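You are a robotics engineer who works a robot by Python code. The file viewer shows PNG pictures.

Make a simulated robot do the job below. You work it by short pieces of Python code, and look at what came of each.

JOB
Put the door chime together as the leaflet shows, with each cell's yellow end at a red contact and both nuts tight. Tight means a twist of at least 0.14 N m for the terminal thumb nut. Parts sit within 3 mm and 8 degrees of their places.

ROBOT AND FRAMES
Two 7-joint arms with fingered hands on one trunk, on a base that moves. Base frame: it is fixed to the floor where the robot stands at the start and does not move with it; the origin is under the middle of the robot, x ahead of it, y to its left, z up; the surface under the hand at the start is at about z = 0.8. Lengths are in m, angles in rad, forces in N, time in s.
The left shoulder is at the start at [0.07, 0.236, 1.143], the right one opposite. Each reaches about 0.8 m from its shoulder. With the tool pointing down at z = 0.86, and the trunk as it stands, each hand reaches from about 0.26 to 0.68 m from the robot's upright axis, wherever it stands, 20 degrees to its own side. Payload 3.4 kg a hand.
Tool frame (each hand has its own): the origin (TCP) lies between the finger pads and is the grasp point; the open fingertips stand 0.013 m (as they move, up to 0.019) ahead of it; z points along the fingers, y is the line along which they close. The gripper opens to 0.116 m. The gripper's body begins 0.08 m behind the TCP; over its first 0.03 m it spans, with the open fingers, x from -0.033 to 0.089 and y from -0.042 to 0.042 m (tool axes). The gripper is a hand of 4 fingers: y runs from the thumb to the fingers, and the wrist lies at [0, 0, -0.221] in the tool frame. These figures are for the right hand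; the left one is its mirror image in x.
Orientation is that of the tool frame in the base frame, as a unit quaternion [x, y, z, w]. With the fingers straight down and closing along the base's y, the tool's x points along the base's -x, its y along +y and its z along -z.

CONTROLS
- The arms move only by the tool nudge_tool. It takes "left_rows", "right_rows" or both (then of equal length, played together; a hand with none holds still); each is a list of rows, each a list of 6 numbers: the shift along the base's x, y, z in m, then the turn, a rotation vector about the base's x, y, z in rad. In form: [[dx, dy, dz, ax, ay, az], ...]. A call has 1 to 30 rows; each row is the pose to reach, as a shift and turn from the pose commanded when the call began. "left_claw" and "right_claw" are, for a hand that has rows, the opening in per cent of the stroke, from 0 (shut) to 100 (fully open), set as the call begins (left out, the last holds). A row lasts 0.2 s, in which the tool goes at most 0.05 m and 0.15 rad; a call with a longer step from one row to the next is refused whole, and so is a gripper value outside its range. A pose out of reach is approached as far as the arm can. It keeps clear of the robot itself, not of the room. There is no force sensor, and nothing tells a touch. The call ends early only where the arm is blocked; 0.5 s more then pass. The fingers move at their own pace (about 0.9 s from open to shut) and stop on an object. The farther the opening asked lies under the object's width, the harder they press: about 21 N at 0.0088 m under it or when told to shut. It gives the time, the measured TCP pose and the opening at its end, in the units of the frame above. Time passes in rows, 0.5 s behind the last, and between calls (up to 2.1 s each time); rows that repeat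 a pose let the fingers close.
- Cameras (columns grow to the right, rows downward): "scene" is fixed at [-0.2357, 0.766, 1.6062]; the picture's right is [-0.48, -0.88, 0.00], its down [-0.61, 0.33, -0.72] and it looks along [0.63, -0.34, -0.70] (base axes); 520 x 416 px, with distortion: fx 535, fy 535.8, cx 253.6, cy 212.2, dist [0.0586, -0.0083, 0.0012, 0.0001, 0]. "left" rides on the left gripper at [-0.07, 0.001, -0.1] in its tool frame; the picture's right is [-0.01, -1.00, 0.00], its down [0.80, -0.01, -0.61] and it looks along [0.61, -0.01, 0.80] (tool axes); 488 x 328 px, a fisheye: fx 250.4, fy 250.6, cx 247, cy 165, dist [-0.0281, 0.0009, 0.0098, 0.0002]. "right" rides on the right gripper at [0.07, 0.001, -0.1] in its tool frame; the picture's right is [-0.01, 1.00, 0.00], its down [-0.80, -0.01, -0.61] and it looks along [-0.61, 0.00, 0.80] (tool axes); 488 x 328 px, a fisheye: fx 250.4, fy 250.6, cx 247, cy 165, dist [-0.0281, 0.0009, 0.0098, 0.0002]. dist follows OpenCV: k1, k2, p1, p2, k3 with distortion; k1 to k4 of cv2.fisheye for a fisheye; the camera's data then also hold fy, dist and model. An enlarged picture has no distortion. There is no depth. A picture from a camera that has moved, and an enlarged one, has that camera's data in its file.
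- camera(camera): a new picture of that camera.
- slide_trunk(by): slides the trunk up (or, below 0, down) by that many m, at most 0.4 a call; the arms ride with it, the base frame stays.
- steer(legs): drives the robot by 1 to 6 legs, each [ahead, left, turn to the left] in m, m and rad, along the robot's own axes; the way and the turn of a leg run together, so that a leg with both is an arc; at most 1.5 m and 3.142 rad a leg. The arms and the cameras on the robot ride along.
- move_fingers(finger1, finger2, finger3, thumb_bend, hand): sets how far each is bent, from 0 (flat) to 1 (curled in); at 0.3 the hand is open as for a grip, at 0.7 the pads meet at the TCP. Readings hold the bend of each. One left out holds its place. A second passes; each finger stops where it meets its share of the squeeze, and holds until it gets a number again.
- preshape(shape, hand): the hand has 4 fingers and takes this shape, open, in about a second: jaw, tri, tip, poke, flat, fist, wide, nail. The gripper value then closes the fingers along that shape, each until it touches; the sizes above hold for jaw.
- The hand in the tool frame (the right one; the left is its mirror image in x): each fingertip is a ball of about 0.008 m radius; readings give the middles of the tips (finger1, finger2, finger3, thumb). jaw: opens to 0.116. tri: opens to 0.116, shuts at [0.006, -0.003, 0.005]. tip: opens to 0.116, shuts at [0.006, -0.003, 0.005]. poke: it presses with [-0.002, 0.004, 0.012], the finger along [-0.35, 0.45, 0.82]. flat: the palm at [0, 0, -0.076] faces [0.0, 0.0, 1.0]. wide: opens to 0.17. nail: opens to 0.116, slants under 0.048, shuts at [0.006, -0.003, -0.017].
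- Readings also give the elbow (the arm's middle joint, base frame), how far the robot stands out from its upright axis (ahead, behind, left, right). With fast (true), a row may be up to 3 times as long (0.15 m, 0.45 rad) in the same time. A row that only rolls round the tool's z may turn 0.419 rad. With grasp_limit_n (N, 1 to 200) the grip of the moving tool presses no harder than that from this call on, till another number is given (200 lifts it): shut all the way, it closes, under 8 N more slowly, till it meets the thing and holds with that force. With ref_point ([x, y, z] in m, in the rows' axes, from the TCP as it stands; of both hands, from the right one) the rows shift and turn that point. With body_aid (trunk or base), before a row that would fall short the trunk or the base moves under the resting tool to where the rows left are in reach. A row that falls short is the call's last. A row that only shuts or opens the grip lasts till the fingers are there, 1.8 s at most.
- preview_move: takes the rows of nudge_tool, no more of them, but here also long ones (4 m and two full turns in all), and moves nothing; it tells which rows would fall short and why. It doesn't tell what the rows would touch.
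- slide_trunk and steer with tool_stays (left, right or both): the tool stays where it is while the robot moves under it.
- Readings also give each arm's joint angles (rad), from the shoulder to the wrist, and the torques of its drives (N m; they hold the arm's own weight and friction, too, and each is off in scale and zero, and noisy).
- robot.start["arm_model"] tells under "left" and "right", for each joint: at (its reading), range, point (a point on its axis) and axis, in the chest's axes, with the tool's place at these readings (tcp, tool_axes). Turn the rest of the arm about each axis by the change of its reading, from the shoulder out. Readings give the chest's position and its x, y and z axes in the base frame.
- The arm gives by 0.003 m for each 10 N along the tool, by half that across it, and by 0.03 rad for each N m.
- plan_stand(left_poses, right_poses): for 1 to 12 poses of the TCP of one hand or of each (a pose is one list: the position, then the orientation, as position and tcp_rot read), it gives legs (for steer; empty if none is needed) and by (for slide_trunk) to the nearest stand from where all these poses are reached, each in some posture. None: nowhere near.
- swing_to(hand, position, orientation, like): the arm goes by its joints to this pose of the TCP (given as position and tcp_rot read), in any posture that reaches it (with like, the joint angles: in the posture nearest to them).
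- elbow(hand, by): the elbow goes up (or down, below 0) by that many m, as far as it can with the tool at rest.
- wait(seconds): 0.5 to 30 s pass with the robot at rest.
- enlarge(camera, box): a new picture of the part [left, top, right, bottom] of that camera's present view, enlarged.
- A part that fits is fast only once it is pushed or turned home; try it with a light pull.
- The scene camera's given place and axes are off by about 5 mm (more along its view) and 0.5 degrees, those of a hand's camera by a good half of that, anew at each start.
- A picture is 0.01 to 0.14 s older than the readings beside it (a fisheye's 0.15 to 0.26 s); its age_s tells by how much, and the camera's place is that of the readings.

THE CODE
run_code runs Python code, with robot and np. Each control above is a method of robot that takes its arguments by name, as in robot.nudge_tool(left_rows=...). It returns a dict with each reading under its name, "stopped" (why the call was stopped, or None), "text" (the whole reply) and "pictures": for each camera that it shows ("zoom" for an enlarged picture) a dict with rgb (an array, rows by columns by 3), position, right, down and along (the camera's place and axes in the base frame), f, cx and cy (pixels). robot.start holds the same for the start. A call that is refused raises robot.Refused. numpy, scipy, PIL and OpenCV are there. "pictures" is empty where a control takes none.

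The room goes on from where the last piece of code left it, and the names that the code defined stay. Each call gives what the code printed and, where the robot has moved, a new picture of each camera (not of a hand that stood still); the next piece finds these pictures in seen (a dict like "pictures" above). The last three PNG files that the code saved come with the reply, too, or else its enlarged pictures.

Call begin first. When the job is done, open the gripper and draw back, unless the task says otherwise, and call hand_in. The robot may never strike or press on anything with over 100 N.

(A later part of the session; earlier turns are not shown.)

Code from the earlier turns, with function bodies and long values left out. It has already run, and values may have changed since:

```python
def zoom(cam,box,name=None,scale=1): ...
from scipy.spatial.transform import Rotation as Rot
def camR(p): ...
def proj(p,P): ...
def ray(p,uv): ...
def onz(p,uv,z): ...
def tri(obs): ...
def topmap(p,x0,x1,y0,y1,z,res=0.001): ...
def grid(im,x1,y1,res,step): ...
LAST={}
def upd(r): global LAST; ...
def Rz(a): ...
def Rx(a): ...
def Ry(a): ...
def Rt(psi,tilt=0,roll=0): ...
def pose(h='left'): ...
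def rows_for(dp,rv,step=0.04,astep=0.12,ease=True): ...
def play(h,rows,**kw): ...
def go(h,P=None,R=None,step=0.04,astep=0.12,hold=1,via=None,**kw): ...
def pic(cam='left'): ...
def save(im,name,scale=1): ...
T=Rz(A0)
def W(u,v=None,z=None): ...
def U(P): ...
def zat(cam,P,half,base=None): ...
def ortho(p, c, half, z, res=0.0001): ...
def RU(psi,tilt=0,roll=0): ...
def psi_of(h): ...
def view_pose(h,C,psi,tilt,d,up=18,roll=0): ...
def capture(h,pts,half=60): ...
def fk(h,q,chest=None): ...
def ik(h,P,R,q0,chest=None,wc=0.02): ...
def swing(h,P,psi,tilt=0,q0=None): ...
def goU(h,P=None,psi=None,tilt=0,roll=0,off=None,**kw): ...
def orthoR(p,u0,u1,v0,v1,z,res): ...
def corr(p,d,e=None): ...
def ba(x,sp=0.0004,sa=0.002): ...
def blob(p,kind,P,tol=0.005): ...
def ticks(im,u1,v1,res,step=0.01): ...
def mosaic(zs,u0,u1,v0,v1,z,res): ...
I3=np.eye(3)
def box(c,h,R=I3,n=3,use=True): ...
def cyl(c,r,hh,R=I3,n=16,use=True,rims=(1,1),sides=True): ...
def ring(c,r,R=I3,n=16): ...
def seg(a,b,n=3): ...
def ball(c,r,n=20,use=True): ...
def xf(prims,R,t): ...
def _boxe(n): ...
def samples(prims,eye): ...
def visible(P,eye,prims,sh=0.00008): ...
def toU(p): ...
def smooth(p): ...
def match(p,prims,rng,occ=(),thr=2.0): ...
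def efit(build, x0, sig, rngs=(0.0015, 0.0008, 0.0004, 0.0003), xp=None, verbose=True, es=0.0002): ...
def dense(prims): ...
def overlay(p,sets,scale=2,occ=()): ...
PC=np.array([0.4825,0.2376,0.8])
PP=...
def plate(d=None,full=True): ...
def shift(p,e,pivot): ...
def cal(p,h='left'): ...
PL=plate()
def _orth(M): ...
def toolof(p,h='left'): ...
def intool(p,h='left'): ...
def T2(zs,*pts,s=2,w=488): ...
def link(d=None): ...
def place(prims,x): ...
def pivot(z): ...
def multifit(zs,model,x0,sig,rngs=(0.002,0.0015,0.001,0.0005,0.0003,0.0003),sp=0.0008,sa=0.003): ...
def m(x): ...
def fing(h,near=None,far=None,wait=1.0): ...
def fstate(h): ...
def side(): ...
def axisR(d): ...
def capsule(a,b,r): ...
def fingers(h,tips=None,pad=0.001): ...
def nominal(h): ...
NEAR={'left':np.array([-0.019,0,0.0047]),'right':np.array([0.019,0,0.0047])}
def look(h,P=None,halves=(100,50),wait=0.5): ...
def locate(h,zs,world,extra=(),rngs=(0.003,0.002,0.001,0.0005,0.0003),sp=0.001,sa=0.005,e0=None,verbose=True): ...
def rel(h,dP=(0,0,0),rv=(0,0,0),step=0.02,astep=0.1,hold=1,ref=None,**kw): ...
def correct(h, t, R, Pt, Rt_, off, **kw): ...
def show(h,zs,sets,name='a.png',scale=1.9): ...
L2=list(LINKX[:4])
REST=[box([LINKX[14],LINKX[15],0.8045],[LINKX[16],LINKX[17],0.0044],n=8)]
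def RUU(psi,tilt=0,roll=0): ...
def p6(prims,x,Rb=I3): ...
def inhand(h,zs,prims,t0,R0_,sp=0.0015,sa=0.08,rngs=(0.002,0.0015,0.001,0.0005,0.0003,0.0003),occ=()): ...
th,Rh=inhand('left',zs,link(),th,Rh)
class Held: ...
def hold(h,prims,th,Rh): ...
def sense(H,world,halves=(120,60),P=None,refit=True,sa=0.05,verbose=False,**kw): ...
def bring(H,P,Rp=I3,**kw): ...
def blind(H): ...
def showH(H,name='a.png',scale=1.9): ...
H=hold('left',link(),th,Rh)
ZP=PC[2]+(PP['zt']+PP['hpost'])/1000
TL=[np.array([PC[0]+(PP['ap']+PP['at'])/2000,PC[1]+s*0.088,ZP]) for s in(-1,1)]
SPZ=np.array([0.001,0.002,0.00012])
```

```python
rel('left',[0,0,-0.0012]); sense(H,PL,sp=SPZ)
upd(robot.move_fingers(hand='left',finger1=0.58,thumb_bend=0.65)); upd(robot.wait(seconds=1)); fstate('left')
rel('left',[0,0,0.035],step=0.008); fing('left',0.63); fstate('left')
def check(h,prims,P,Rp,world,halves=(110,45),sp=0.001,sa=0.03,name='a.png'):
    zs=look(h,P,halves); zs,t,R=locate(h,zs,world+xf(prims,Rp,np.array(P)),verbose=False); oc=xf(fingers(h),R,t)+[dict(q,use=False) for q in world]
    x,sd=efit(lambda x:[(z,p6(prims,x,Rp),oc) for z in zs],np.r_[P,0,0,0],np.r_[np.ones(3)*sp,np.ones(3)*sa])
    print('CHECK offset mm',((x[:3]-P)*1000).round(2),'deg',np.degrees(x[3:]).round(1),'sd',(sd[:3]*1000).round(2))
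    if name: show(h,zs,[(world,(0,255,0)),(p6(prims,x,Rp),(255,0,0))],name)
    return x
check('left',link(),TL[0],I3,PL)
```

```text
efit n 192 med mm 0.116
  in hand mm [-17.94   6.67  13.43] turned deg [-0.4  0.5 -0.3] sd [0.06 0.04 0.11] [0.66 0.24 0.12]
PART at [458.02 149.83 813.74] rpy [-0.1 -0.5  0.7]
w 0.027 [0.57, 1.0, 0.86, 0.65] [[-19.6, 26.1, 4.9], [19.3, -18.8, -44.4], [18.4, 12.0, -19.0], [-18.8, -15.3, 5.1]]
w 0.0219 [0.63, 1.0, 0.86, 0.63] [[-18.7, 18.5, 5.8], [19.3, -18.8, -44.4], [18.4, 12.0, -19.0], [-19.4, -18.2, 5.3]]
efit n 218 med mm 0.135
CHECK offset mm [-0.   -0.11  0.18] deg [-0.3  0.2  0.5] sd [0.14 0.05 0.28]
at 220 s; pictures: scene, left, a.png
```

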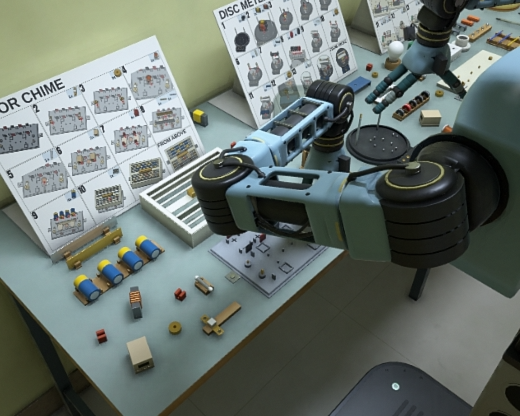

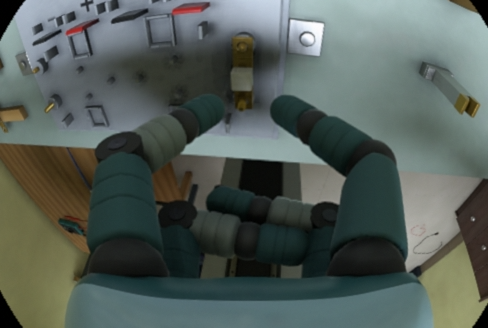

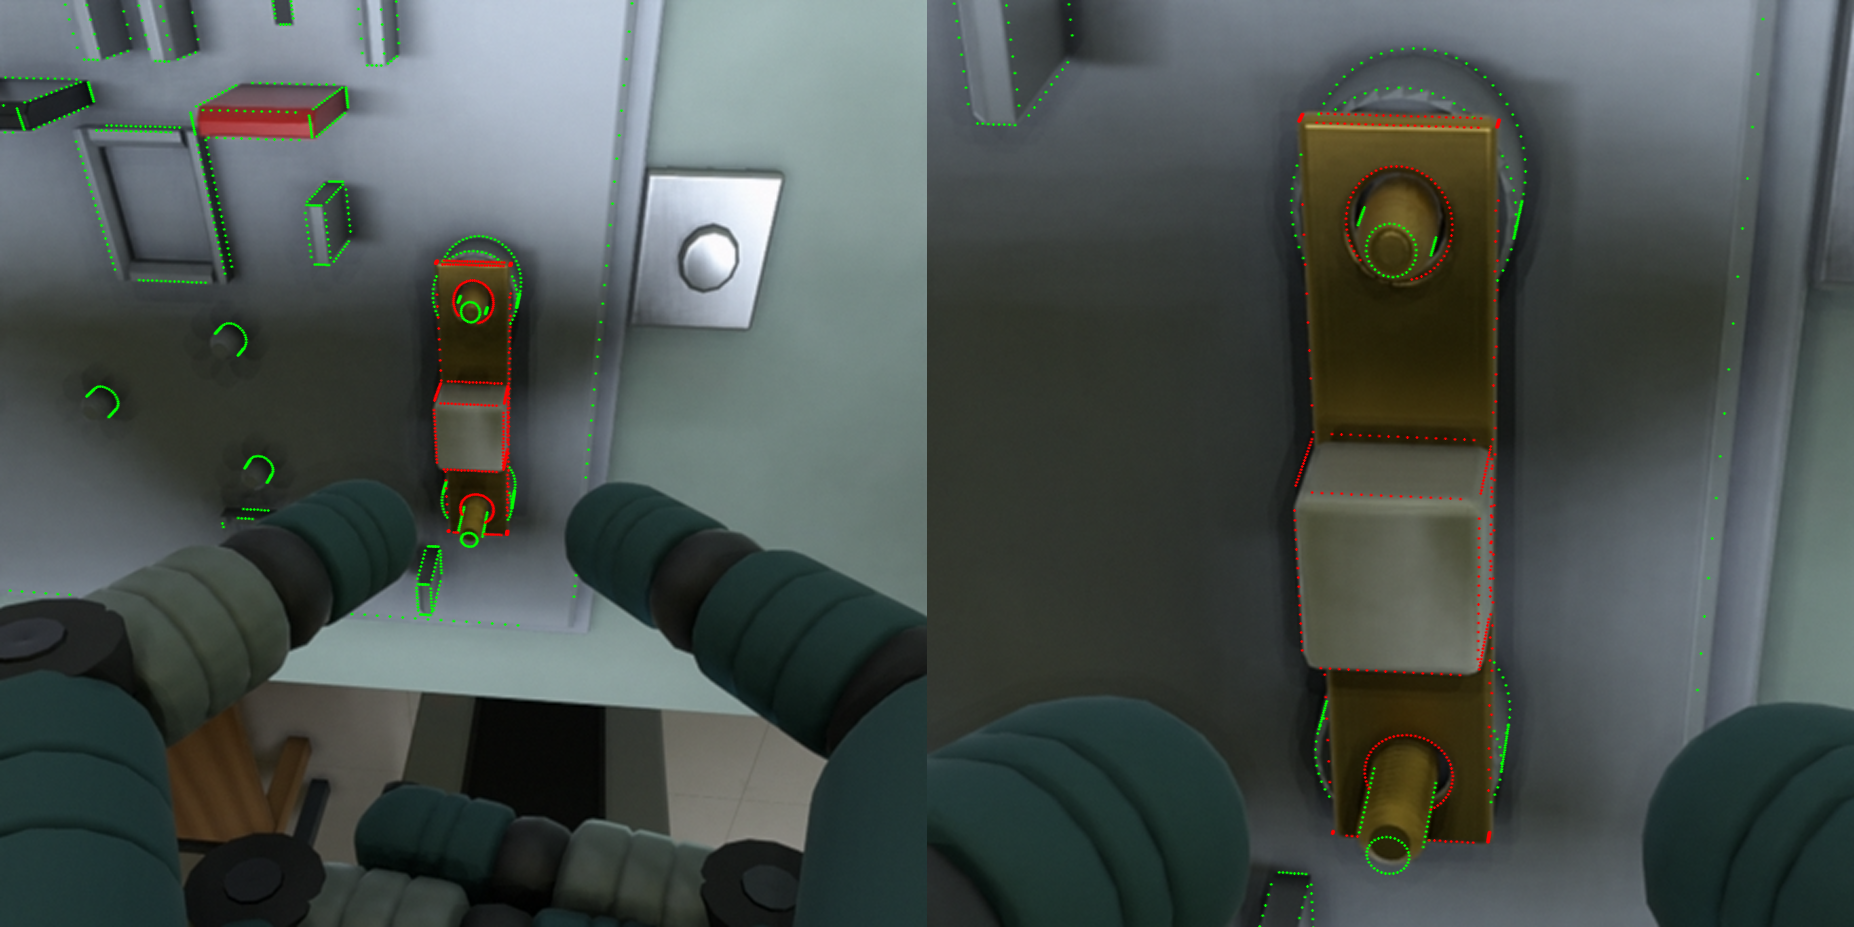

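```python
PP['hst']=11.9; PL=plate()
BUILT=xf(link(),I3,TL[0])
def approach(h,world,P,Rg,off,dzs,Plook=None,halves=(100,55),first=True):
    P=np.array(P,float)
    for i,dz in enumerate(dzs):
        zs=look(h,Plook if Plook is not None else P,halves); zs,t,R=locate(h,zs,world,verbose=(i==0))
        if dz is None: break
        correct(h,t,R,P+[0,0,dz],Rg,off,step=0.008)
    print('AT',((t+R@off-P)*1000).round(2),np.degrees(Rot.from_matrix(R@Rg.T).as_rotvec()).round(1))
    return zs,t,R
goU('left',[L2[0],L2[1],0.86],np.degrees(L2[3]),5,off=NEAR['left'],step=0.03)
goU('left',[L2[0],L2[1],0.84],np.degrees(L2[3]),5,off=NEAR['left'])
world=place(link(),L2)+REST; Rg=RUU(np.degrees(L2[3]),5)
zs,t,R=approach('left',world,[L2[0]+0.0008,L2[1],0.8183],Rg,NEAR['left'],[0.004,0,None]); fstate('left')
show('left',zs,[(world,(255,0,0))])
```

```text
go err mm [-0.9  3.1 -1.4] deg [ 0.   0.1 -0.1]
efit n 291 med mm 0.077
  cam shift mm [-0.1 -0.4 -1.2] deg [-0.11 -0.16  0.02] sd [0.11 0.13 0.17]
  move mm [  2.41   2.27 -16.38] deg [0.02 0.09 0.07]
  move mm [-0.37  1.57 -5.19] deg [0.04 0.17 0.08]
AT [ 1.59 -0.24  0.03] [-0.  -0.   0.5]
w 0.0219 [0.63, 1.0, 0.86, 0.63] [[-18.7, 18.5, 5.8], [19.3, -18.8, -44.4], [18.4, 12.0, -19.0], [-19.4, -18.2, 5.3]]
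at 227 s; pictures: scene, left, a.png
```

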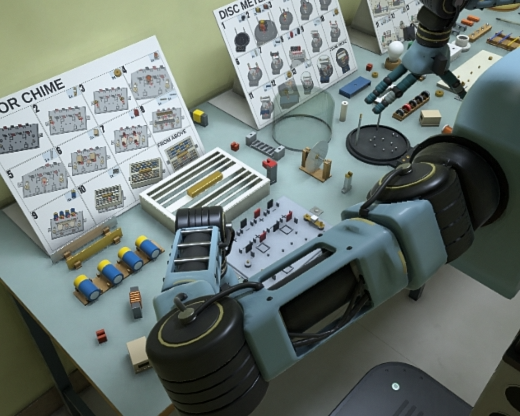

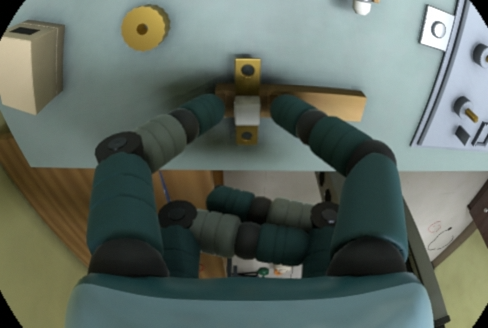

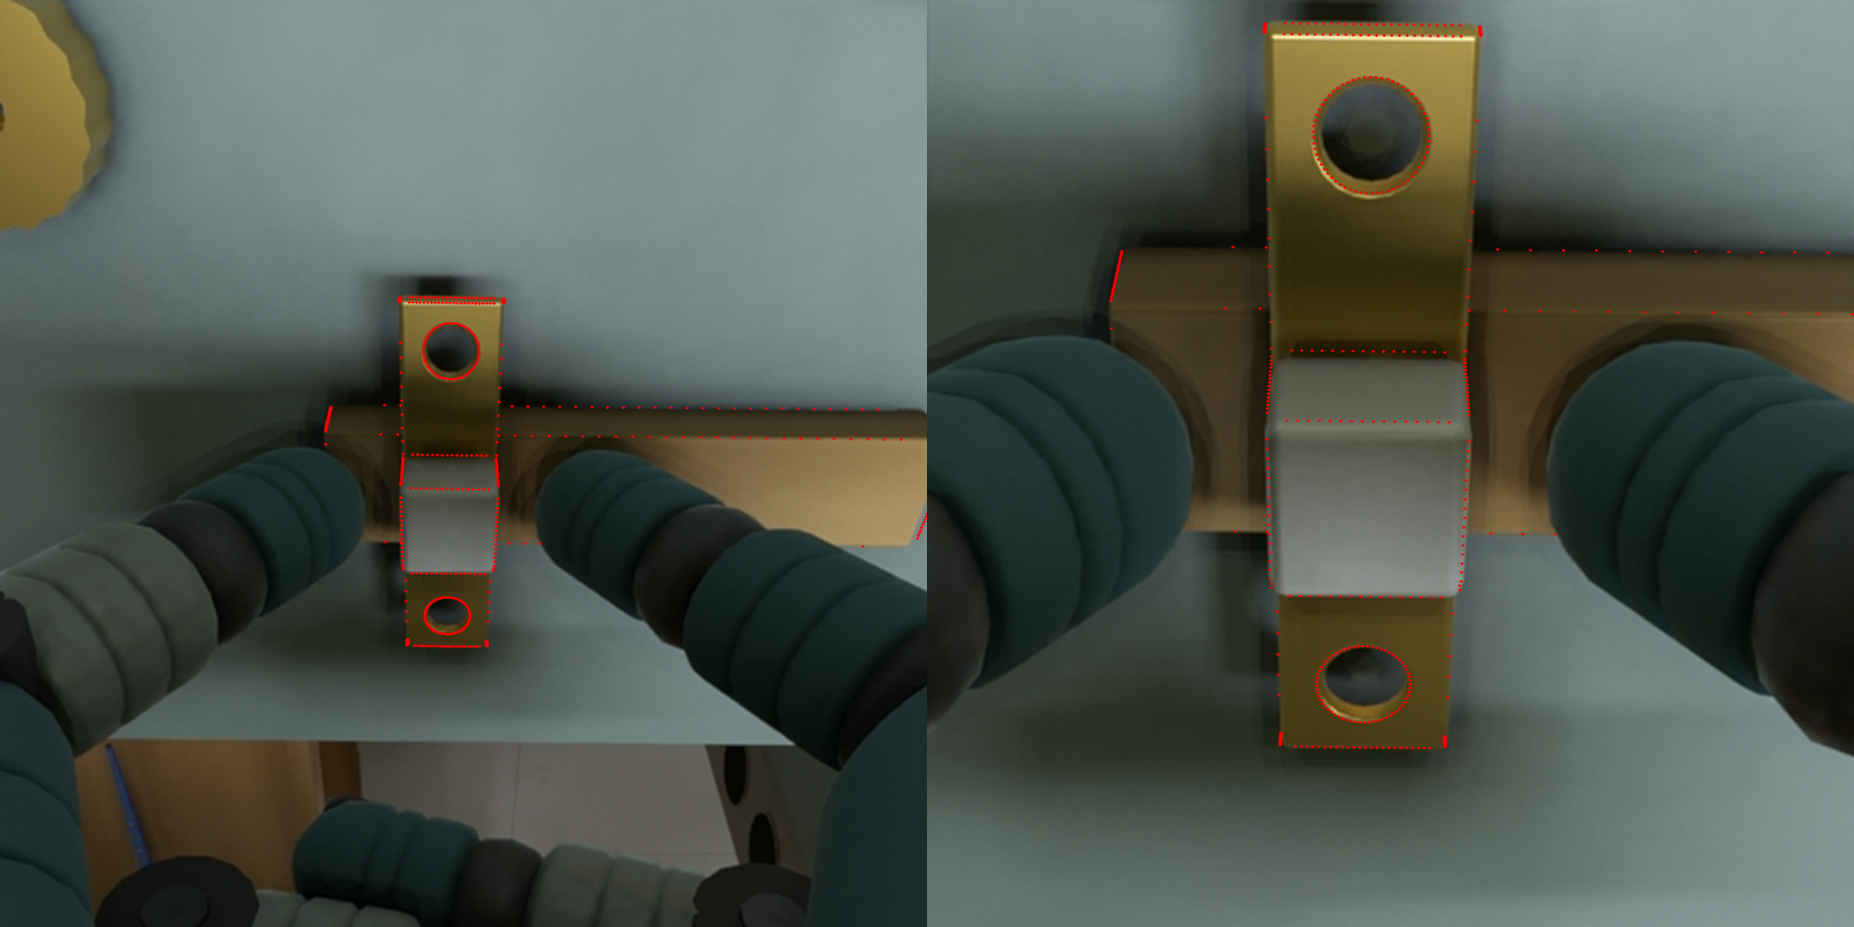

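```python
th=R.T@(np.array(L2[:3])-t); Rh=R.T@Rz(np.degrees(L2[3])); print(th)
fing('left',0.65,wait=0.5); fstate('left'); fing('left',0.70,wait=1.5); fstate('left')
rel('left',[0,0,0.02],step=0.005); fstate('left')
def tipmid(h): 
    f=np.array(LAST[h+'_fingertips']); return (f[0]+f[3])/2
zs=look('left',halves=(100,60))
th[1]=tipmid('left')[1]
th,Rh=inhand('left',zs,link(),th,Rh,sp=SPZ*[1,1,2],sa=0.1)
t,R=toolof(zs[0]); show('left',zs,[(xf(xf(link(),Rh,th),R,t),(255,0,0))])
print(Rot.from_matrix(R@Rh).as_euler('xyz',degrees=True))
```

```text
[-0.0174  0.0003  0.0143]
w 0.0162 [0.65, 1.0, 0.86, 0.65] [[-18.8, 14.9, 5.4], [19.3, -18.8, -44.4], [18.4, 12.0, -19.0], [-19.1, -14.8, 4.6]]
w 0.0095 [0.64, 1.0, 0.86, 0.69] [[-18.5, 15.9, 7.6], [19.3, -18.8, -44.4], [18.4, 12.0, -19.0], [-18.3, -9.2, 4.0]]
w 0.0095 [0.64, 1.0, 0.86, 0.69] [[-18.5, 15.9, 7.6], [19.3, -18.8, -44.4], [18.4, 12.0, -19.0], [-18.3, -9.2, 4.0]]
efit n 200 med mm 0.096
  in hand mm [-17.16   2.55  14.27] turned deg [ 4.1 -1.4 -0.8] sd [0.09 0.04 0.2 ] [0.71 0.25 0.1 ]
[-4.0534 -1.233   0.9467]
at 233 s; pictures: scene, left, a.png
```

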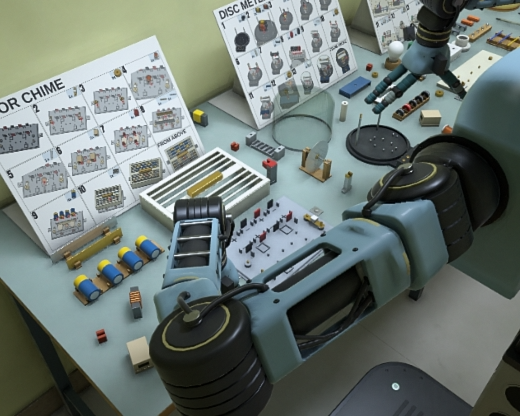

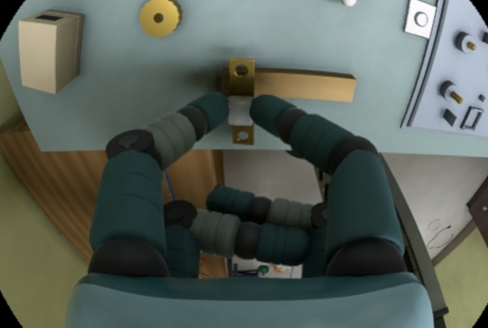

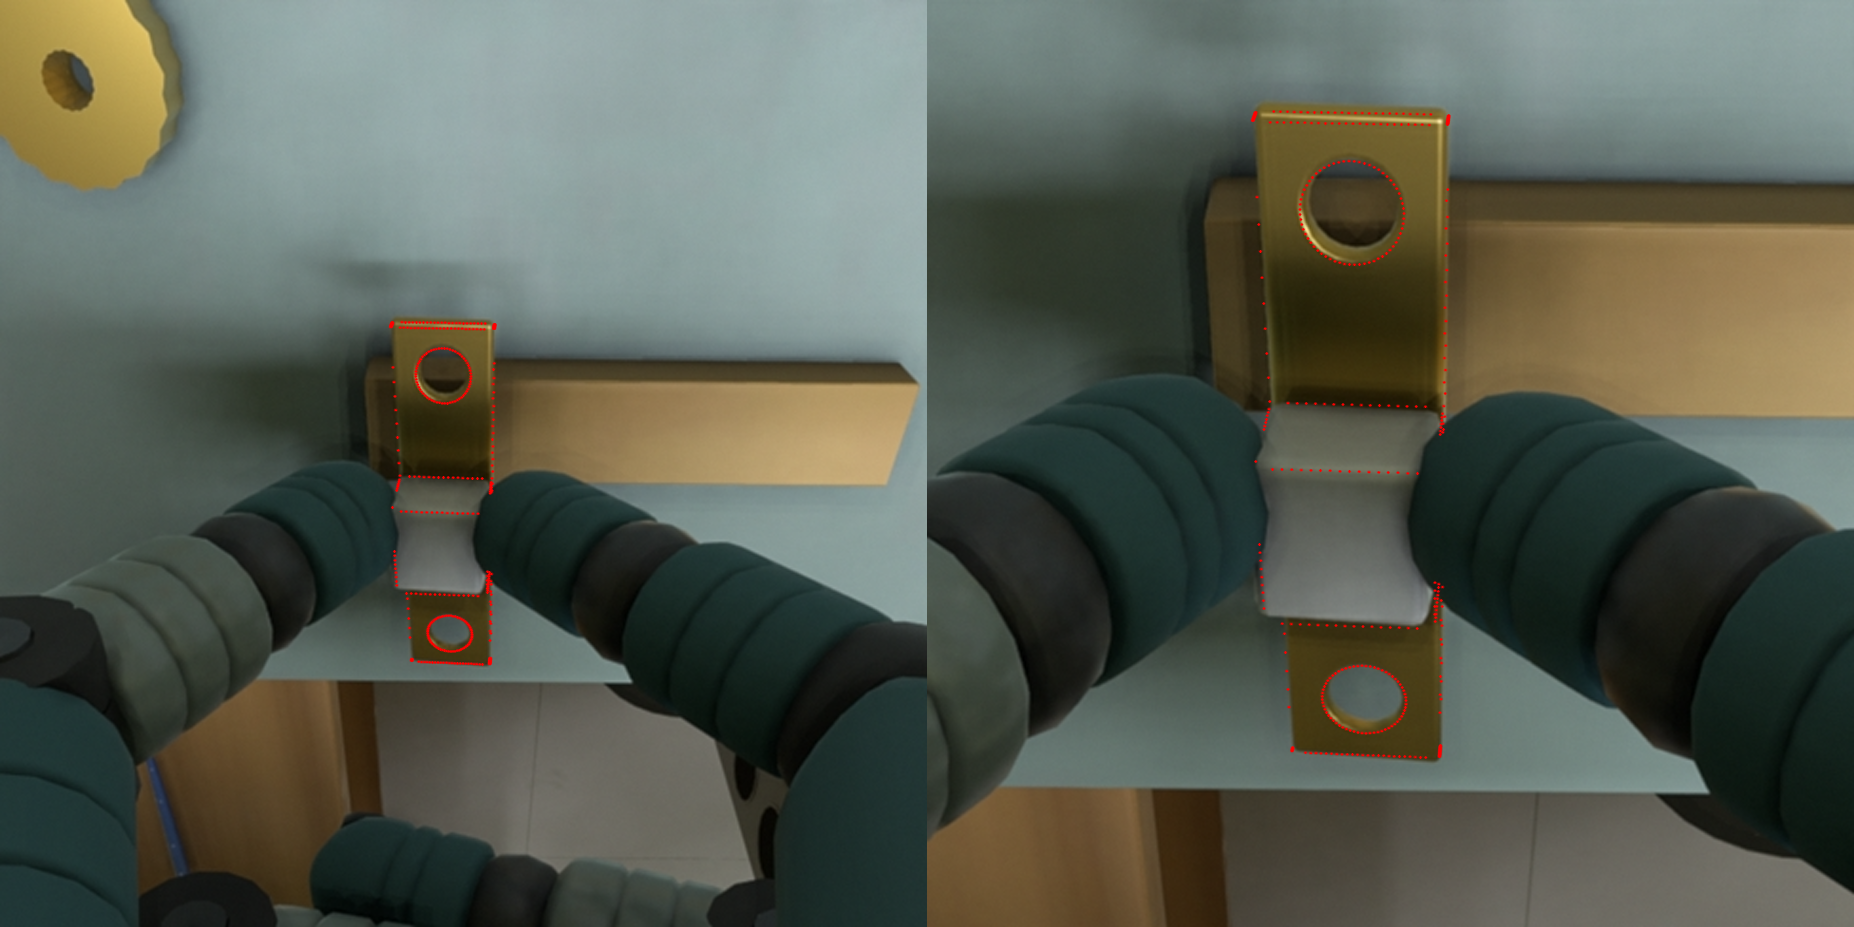

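```python
H=hold('left',link(),th,Rh)
rel('left',[0,0,0.02]); blind(H); bring(H,TL[1]+[0,0,0.04],step=0.03); blind(H); bring(H,TL[1]+[0,0,0.022])
sense(H,PL+BUILT,sp=SPZ,verbose=True); bring(H,TL[1]+[0,0,0.017]); sense(H,PL,refit=False); bring(H,TL[1]+[0,0,0.013]); sense(H,PL,refit=False); print(TL[1])
if np.linalg.norm((H.P-TL[1])[:2])<0.0012:
    bring(H,TL[1]+[0,0,0.008],step=0.002); sense(H,PL,sp=SPZ); fstate('left')
showH(H)
```

```text
move mm [  31.9  -144.08    2.81] deg [ 3.97  1.46 -0.95]
  move mm [  1.09   0.28 -16.44] deg [-0.17 -0.26  0.24]
efit n 199 med mm 0.141
  in hand mm [-17.32   2.51  14.26] turned deg [ 1.8 -0.6  0.4] sd [0.06 0.05 0.12] [0.69 0.21 0.12]
efit n 275 med mm 0.134
  cam shift mm [-0.8 -0.5 -0.9] deg [ 0.09 -0.    0.1 ] sd [0.12 0.12 0.16]
PART at [458.59 324.71 836.19] rpy [-1.9 -0.8 -0.4]
  move mm [ 0.17  0.89 -5.08] deg [1.95 0.78 0.38]
PART at [458.58 326.74 831.29] rpy [0.1 0.2 0.2]
  move mm [ 0.18 -1.14 -4.18] deg [-0.11 -0.18 -0.21]
PART at [458.51 325.62 825.99] rpy [0.  0.1 0.2]
[0.4588 0.3256 0.8141]
  move mm [ 0.25 -0.02 -3.88] deg [-0.02 -0.09 -0.2 ]
efit n 199 med mm 0.155
  in hand mm [-17.27   2.56  14.25] turned deg [1.2 0.3 0.5] sd [0.06 0.05 0.12] [0.71 0.23 0.14]
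PART at [458.26 325.98 823.  ] rpy [-1.3  0.3 -0. ]
w 0.0095 [0.64, 1.0, 0.86, 0.69] [[-18.5, 15.9, 7.6], [19.3, -18.8, -44.4], [18.4, 12.0, -19.0], [-18.3, -9.2, 4.0]]
at 241 s; pictures: scene, left, a.png
```

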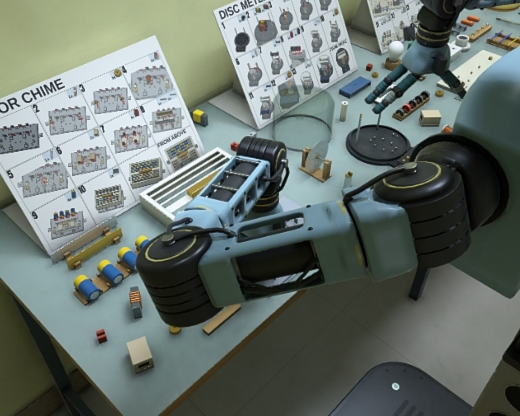

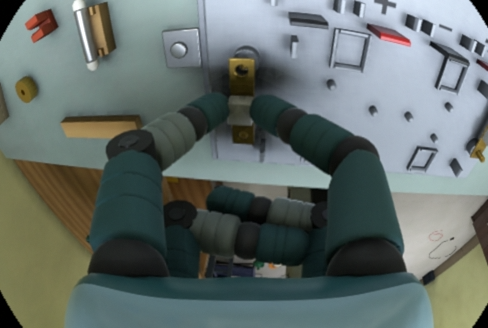

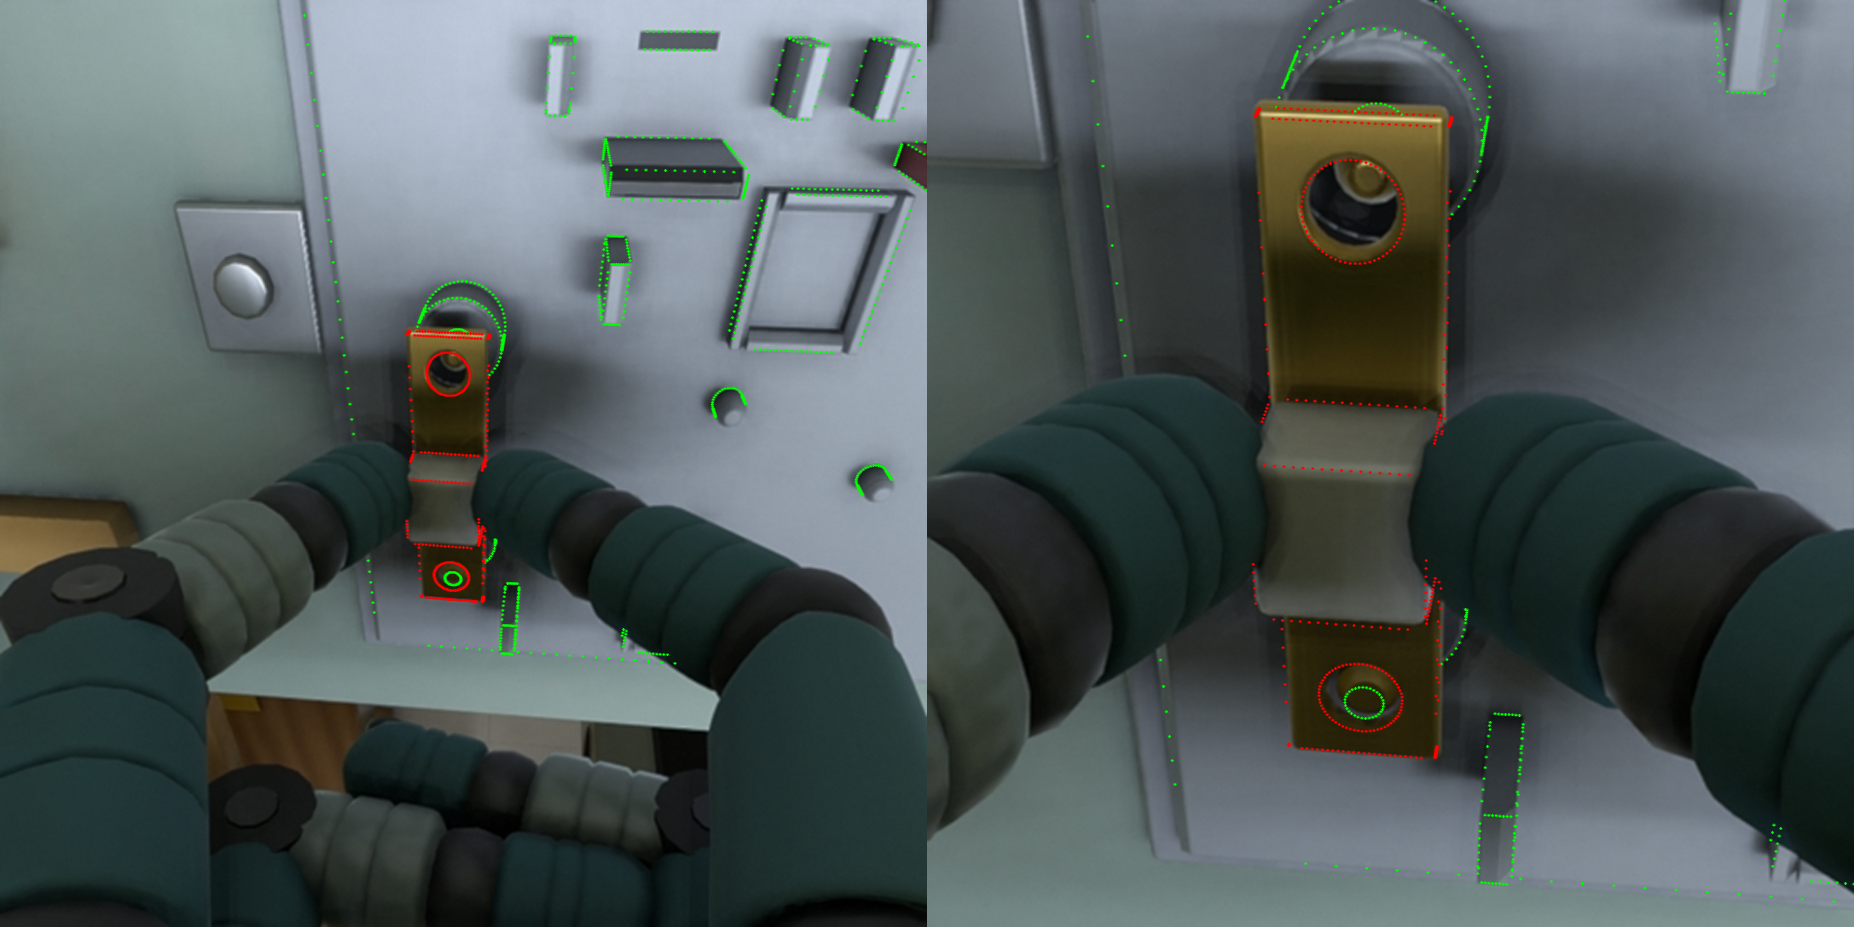

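```python
bring(H,TL[1]+[0,0,0.003],step=0.002); sense(H,PL,sp=SPZ)
bring(H,TL[1]+[0,0,-0.0004],step=0.002); sense(H,PL,sp=SPZ); fstate('left')
if H.P[2]<TL[1][2]+0.0012:
    upd(robot.move_fingers(hand='left',finger1=0.60,thumb_bend=0.64)); upd(robot.wait(seconds=1)); fstate('left')
    rel('left',[0,0,0.035],step=0.008); fing('left',0.56)
    check('left',link(),TL[1],I3,PL)
    BUILT+=xf(link(),I3,TL[1])
    NA=[0.476,0.510,0.806]; NV=[]
    for psi,tilt in ((70,10),(0,15)):
        goU('left',[NA[0],NA[1],0.875],psi,tilt,off=NEAR['left'],hold=2,step=0.03)
        NV+=look('left',NA,(45,))
    save(np.hstack([z['rgb'] for z in NV]),'b.png',2)
else: showH(H)
```

```text
move mm [ 0.49 -0.38 -5.88] deg [ 1.32 -0.33  0.03]
efit n 202 med mm 0.130
  in hand mm [-17.59   2.68  14.26] turned deg [-0.8  0.7 -0.1] sd [0.07 0.05 0.11] [0.72 0.27 0.13]
PART at [459.67 324.95 817.06] rpy [ 1.   0.9 -0.3]
  move mm [-0.91  0.65 -3.35] deg [-1.   -0.88  0.29]
efit n 204 med mm 0.120
  in hand mm [-17.25   2.61  14.25] turned deg [-1.1  0.4 -0.2] sd [0.06 0.05 0.11] [0.74 0.26 0.12]
PART at [458.76 325.25 814.38] rpy [ 1.1 -0.  -0.1]
w 0.0094 [0.64, 1.0, 0.86, 0.69] [[-18.5, 15.9, 7.6], [19.3, -18.8, -44.4], [18.4, 12.0, -19.0], [-18.3, -9.2, 4.0]]
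w 0.0237 [0.6, 1.0, 0.86, 0.63] [[-18.4, 22.2, 5.3], [19.3, -18.8, -44.4], [18.4, 12.0, -19.0], [-18.8, -17.8, 4.2]]
efit n 219 med mm 0.088
CHECK offset mm [ 0.02 -0.03  0.13] deg [ 0.2  0.3 -0.1] sd [0.12 0.04 0.27]
at 257 s; pictures: scene, left, a.png, b.png
```

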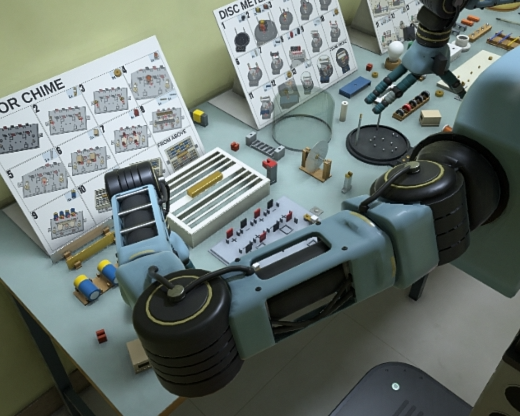

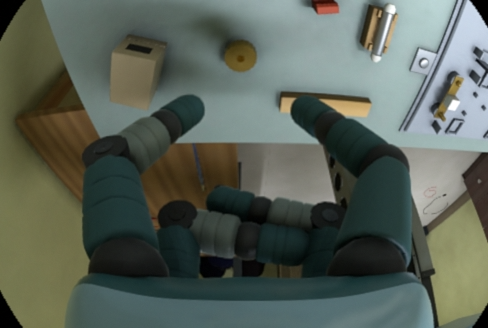

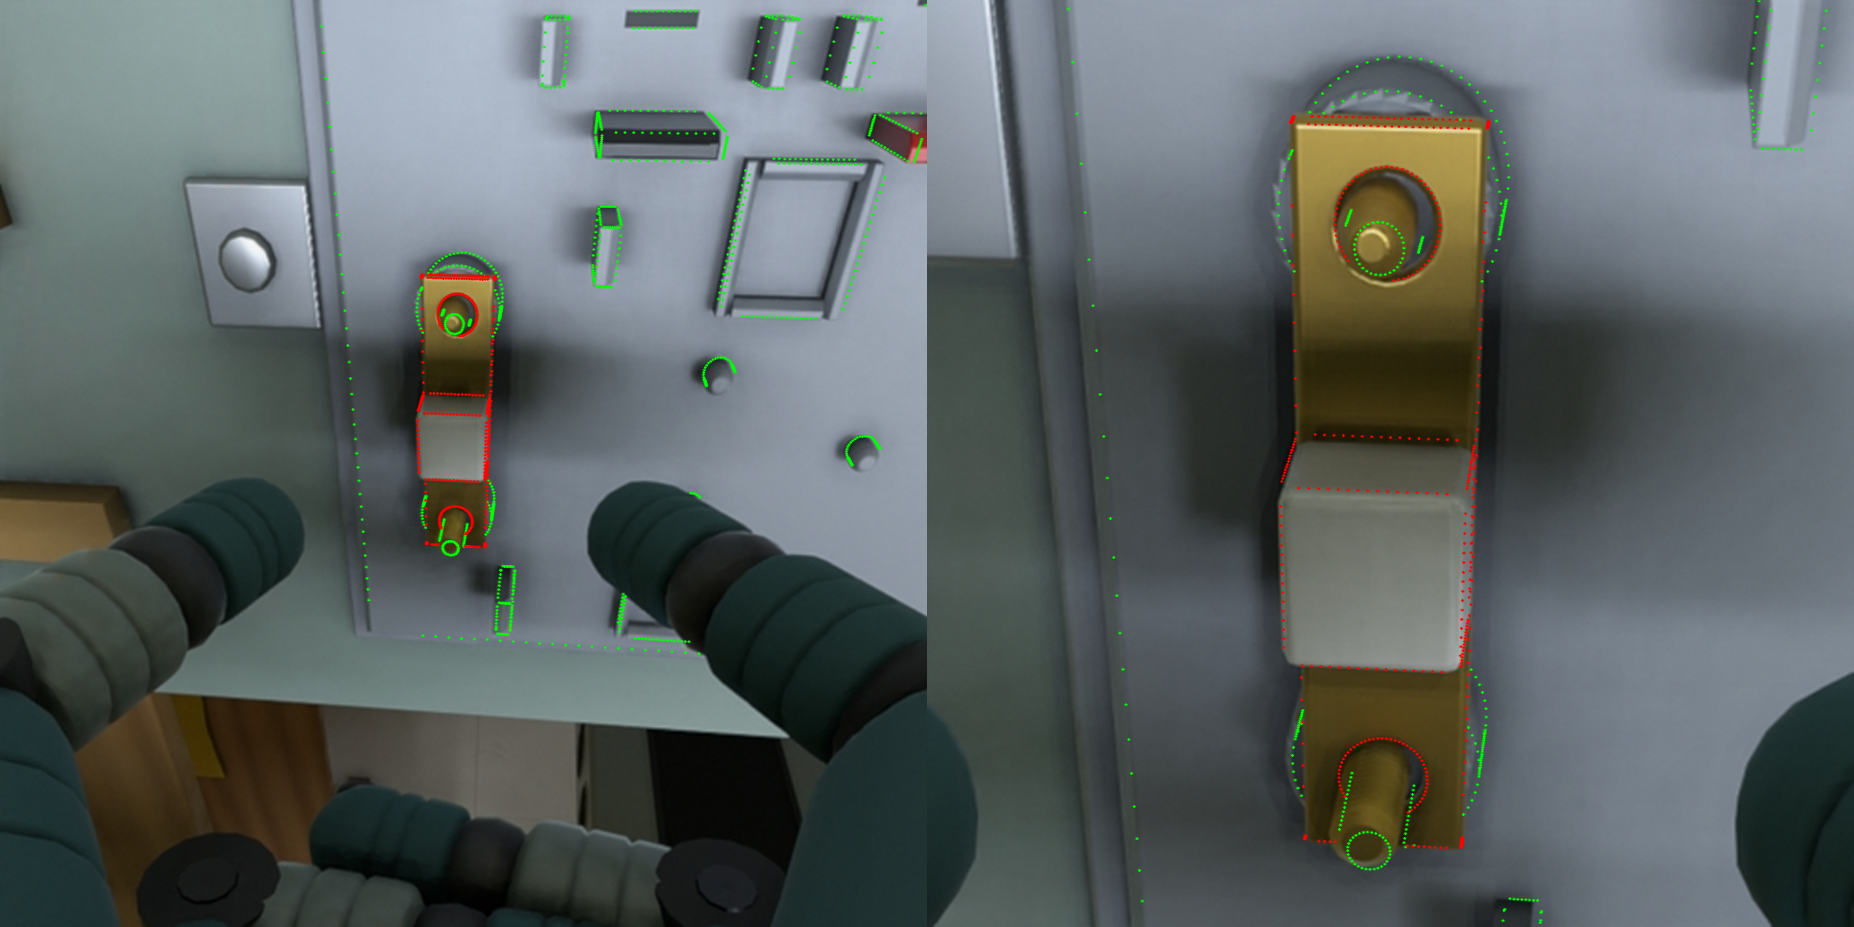

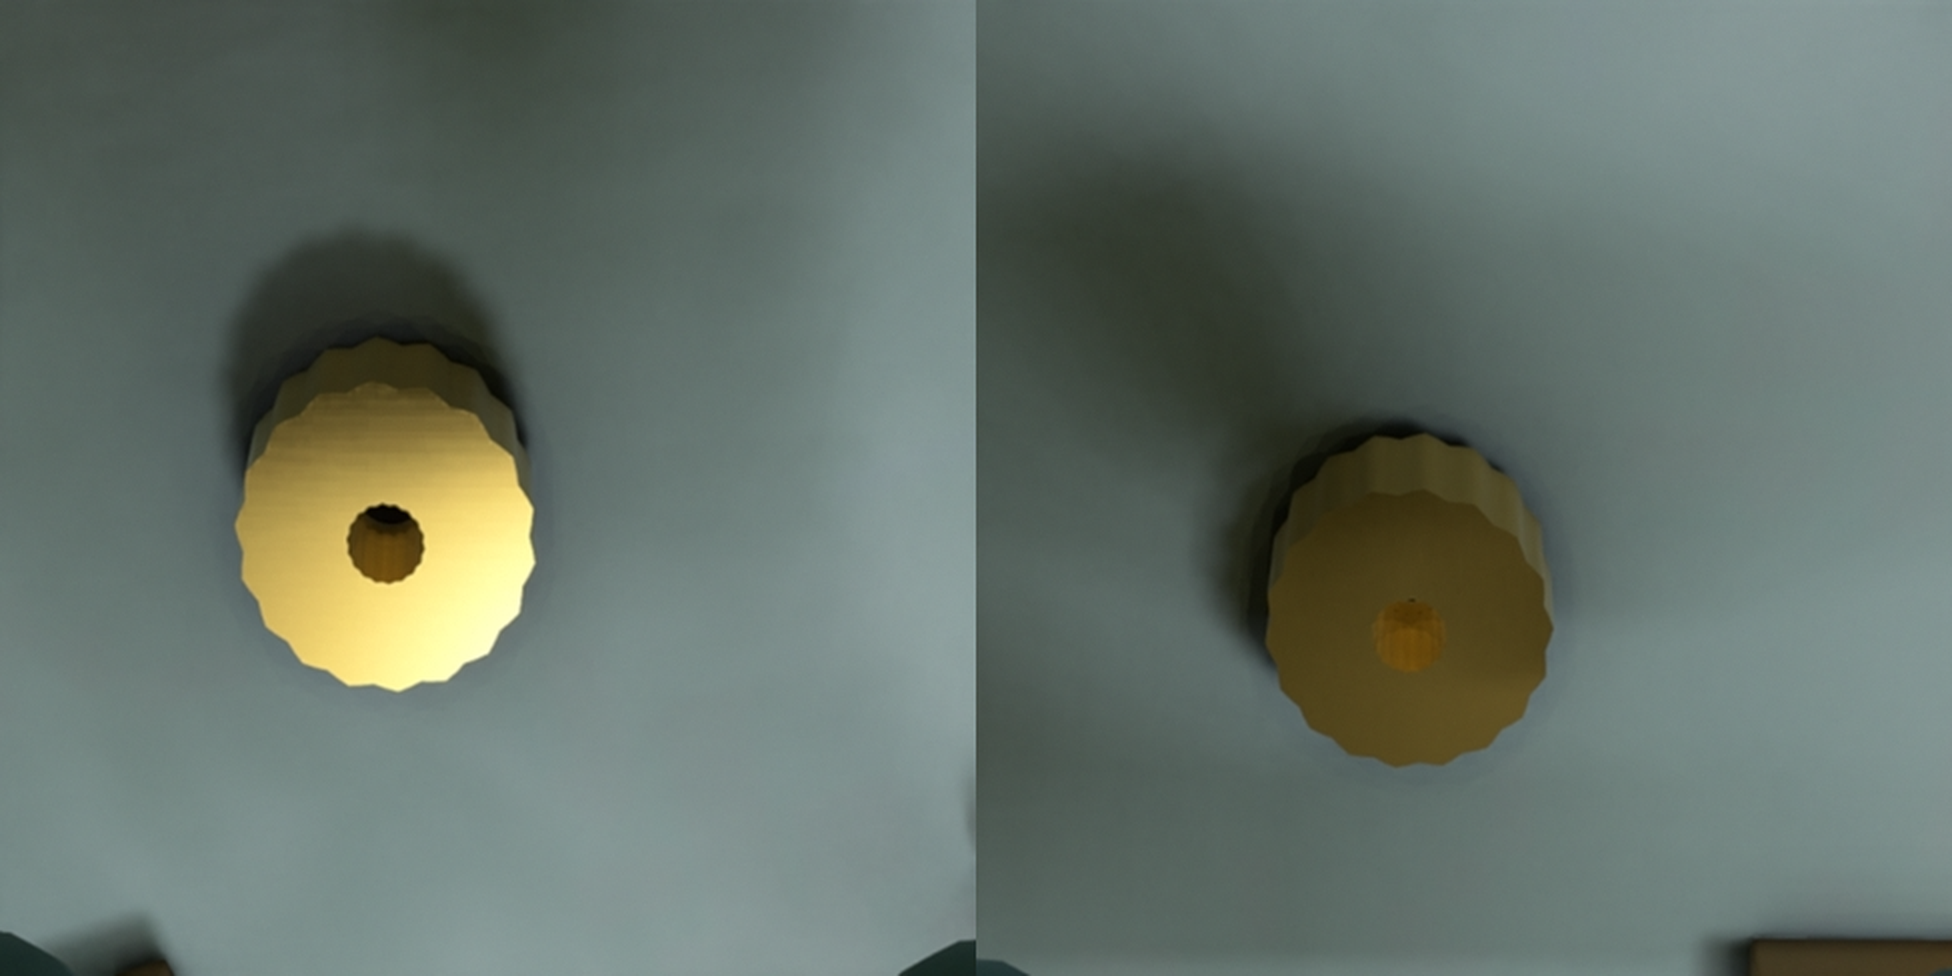

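```python
for psi,tilt in ((-60,25),(0,25)):
    goU('left',[NA[0],NA[1],0.865],psi,tilt,off=NEAR['left'],hold=2,step=0.03)
    NV+=look('left',NA,(50,))
ND=dict(r=10.8,h=12,rh=2.85)
def nut(d=None):
    d={k:v/1000 for k,v in (d or ND).items()}
    return [cyl([0,0,d['h']/2],d['r'],d['h']/2,n=47),ring([0,0,d['h']],d['rh'],n=16)]
X=T2(NV,(386,543),(1409,635)); 
m=lambda x:xf(nut(dict(zip(ND,x[2:]))),I3,np.array([x[0],x[1],0.8001]))
xx,sd,zz=multifit(NV,m,[X[0],X[1],10.8,(X[2]-0.8)*1000,2.85],[0.002,0.002,0.5,2,0.3]); print(xx,sd)
ND=dict(zip(ND,xx[2:])); NA=np.array([xx[0],xx[1],0.8001])
save(np.hstack([overlay(z,[(m(xx),(255,0,0))],1) for z in zz]),'a.png')
```

```text
go err mm [-2.6 -1.6  1.1] deg [ 0.  -0.2 -0.1]
[469.6 514.1 810.5] [[-0.7, 1.6], [-1.0, -1.3]]
efit n 452 med mm 0.107
[ 0.4691  0.514  11.1755  8.813   2.8475] [0.0004 0.0004 0.0351 0.1174 0.0351]
at 262 s; pictures: scene, left, a.png
```

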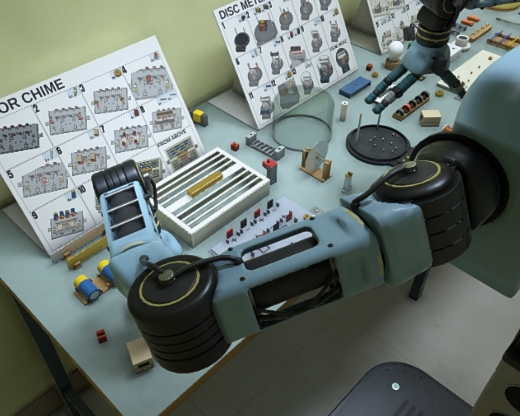

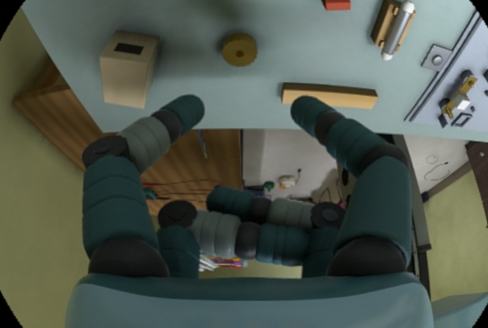

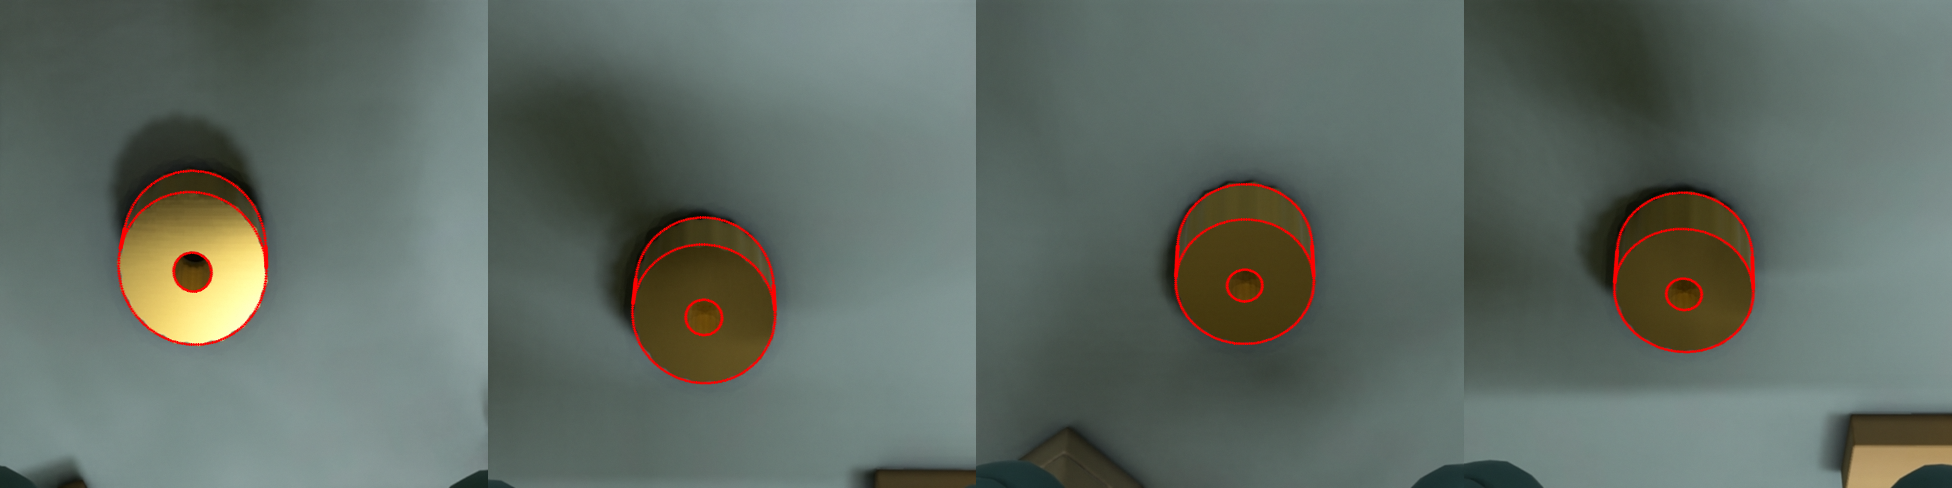

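```python
goU('left',[NA[0]+0.0,NA[1],0.85],0,42,off=NEAR['left'],hold=2,step=0.03)
NV+=look('left',NA+[0,0,0.005],(40,))
m=lambda x:xf(nut(dict(zip(ND,x[3:]))),I3,x[:3])
xx,sd,zz=multifit(NV,m,[NA[0],NA[1],0.801,11,9,2.85],[0.002,0.002,0.003,0.5,2,0.3]); print(xx,sd)
save(np.hstack([zz[-1]['rgb'],overlay(zz[-1],[(m(xx),(255,0,0))],1)]),'a.png',2)
print([ (z['position']-q['position'])*1000 for z,q in zip(zz,NV)])
```

```text
efit n 567 med mm 0.088
[ 0.4692  0.5138  0.8008 11.1689  8.9433  2.842 ] [0.0006 0.0004 0.0009 0.0667 0.104  0.0327]
[array([-0.3216, -0.0188,  0.2504]), array([ 0.1815, -0.2031, -0.0975]), array([-0.2503,  1.0269,  0.8028]), array([ 0.0224, -1.0882, -0.2027]), array([ 0.3706,  0.3305, -0.894 ])]
at 264 s; pictures: scene, left, a.png
```

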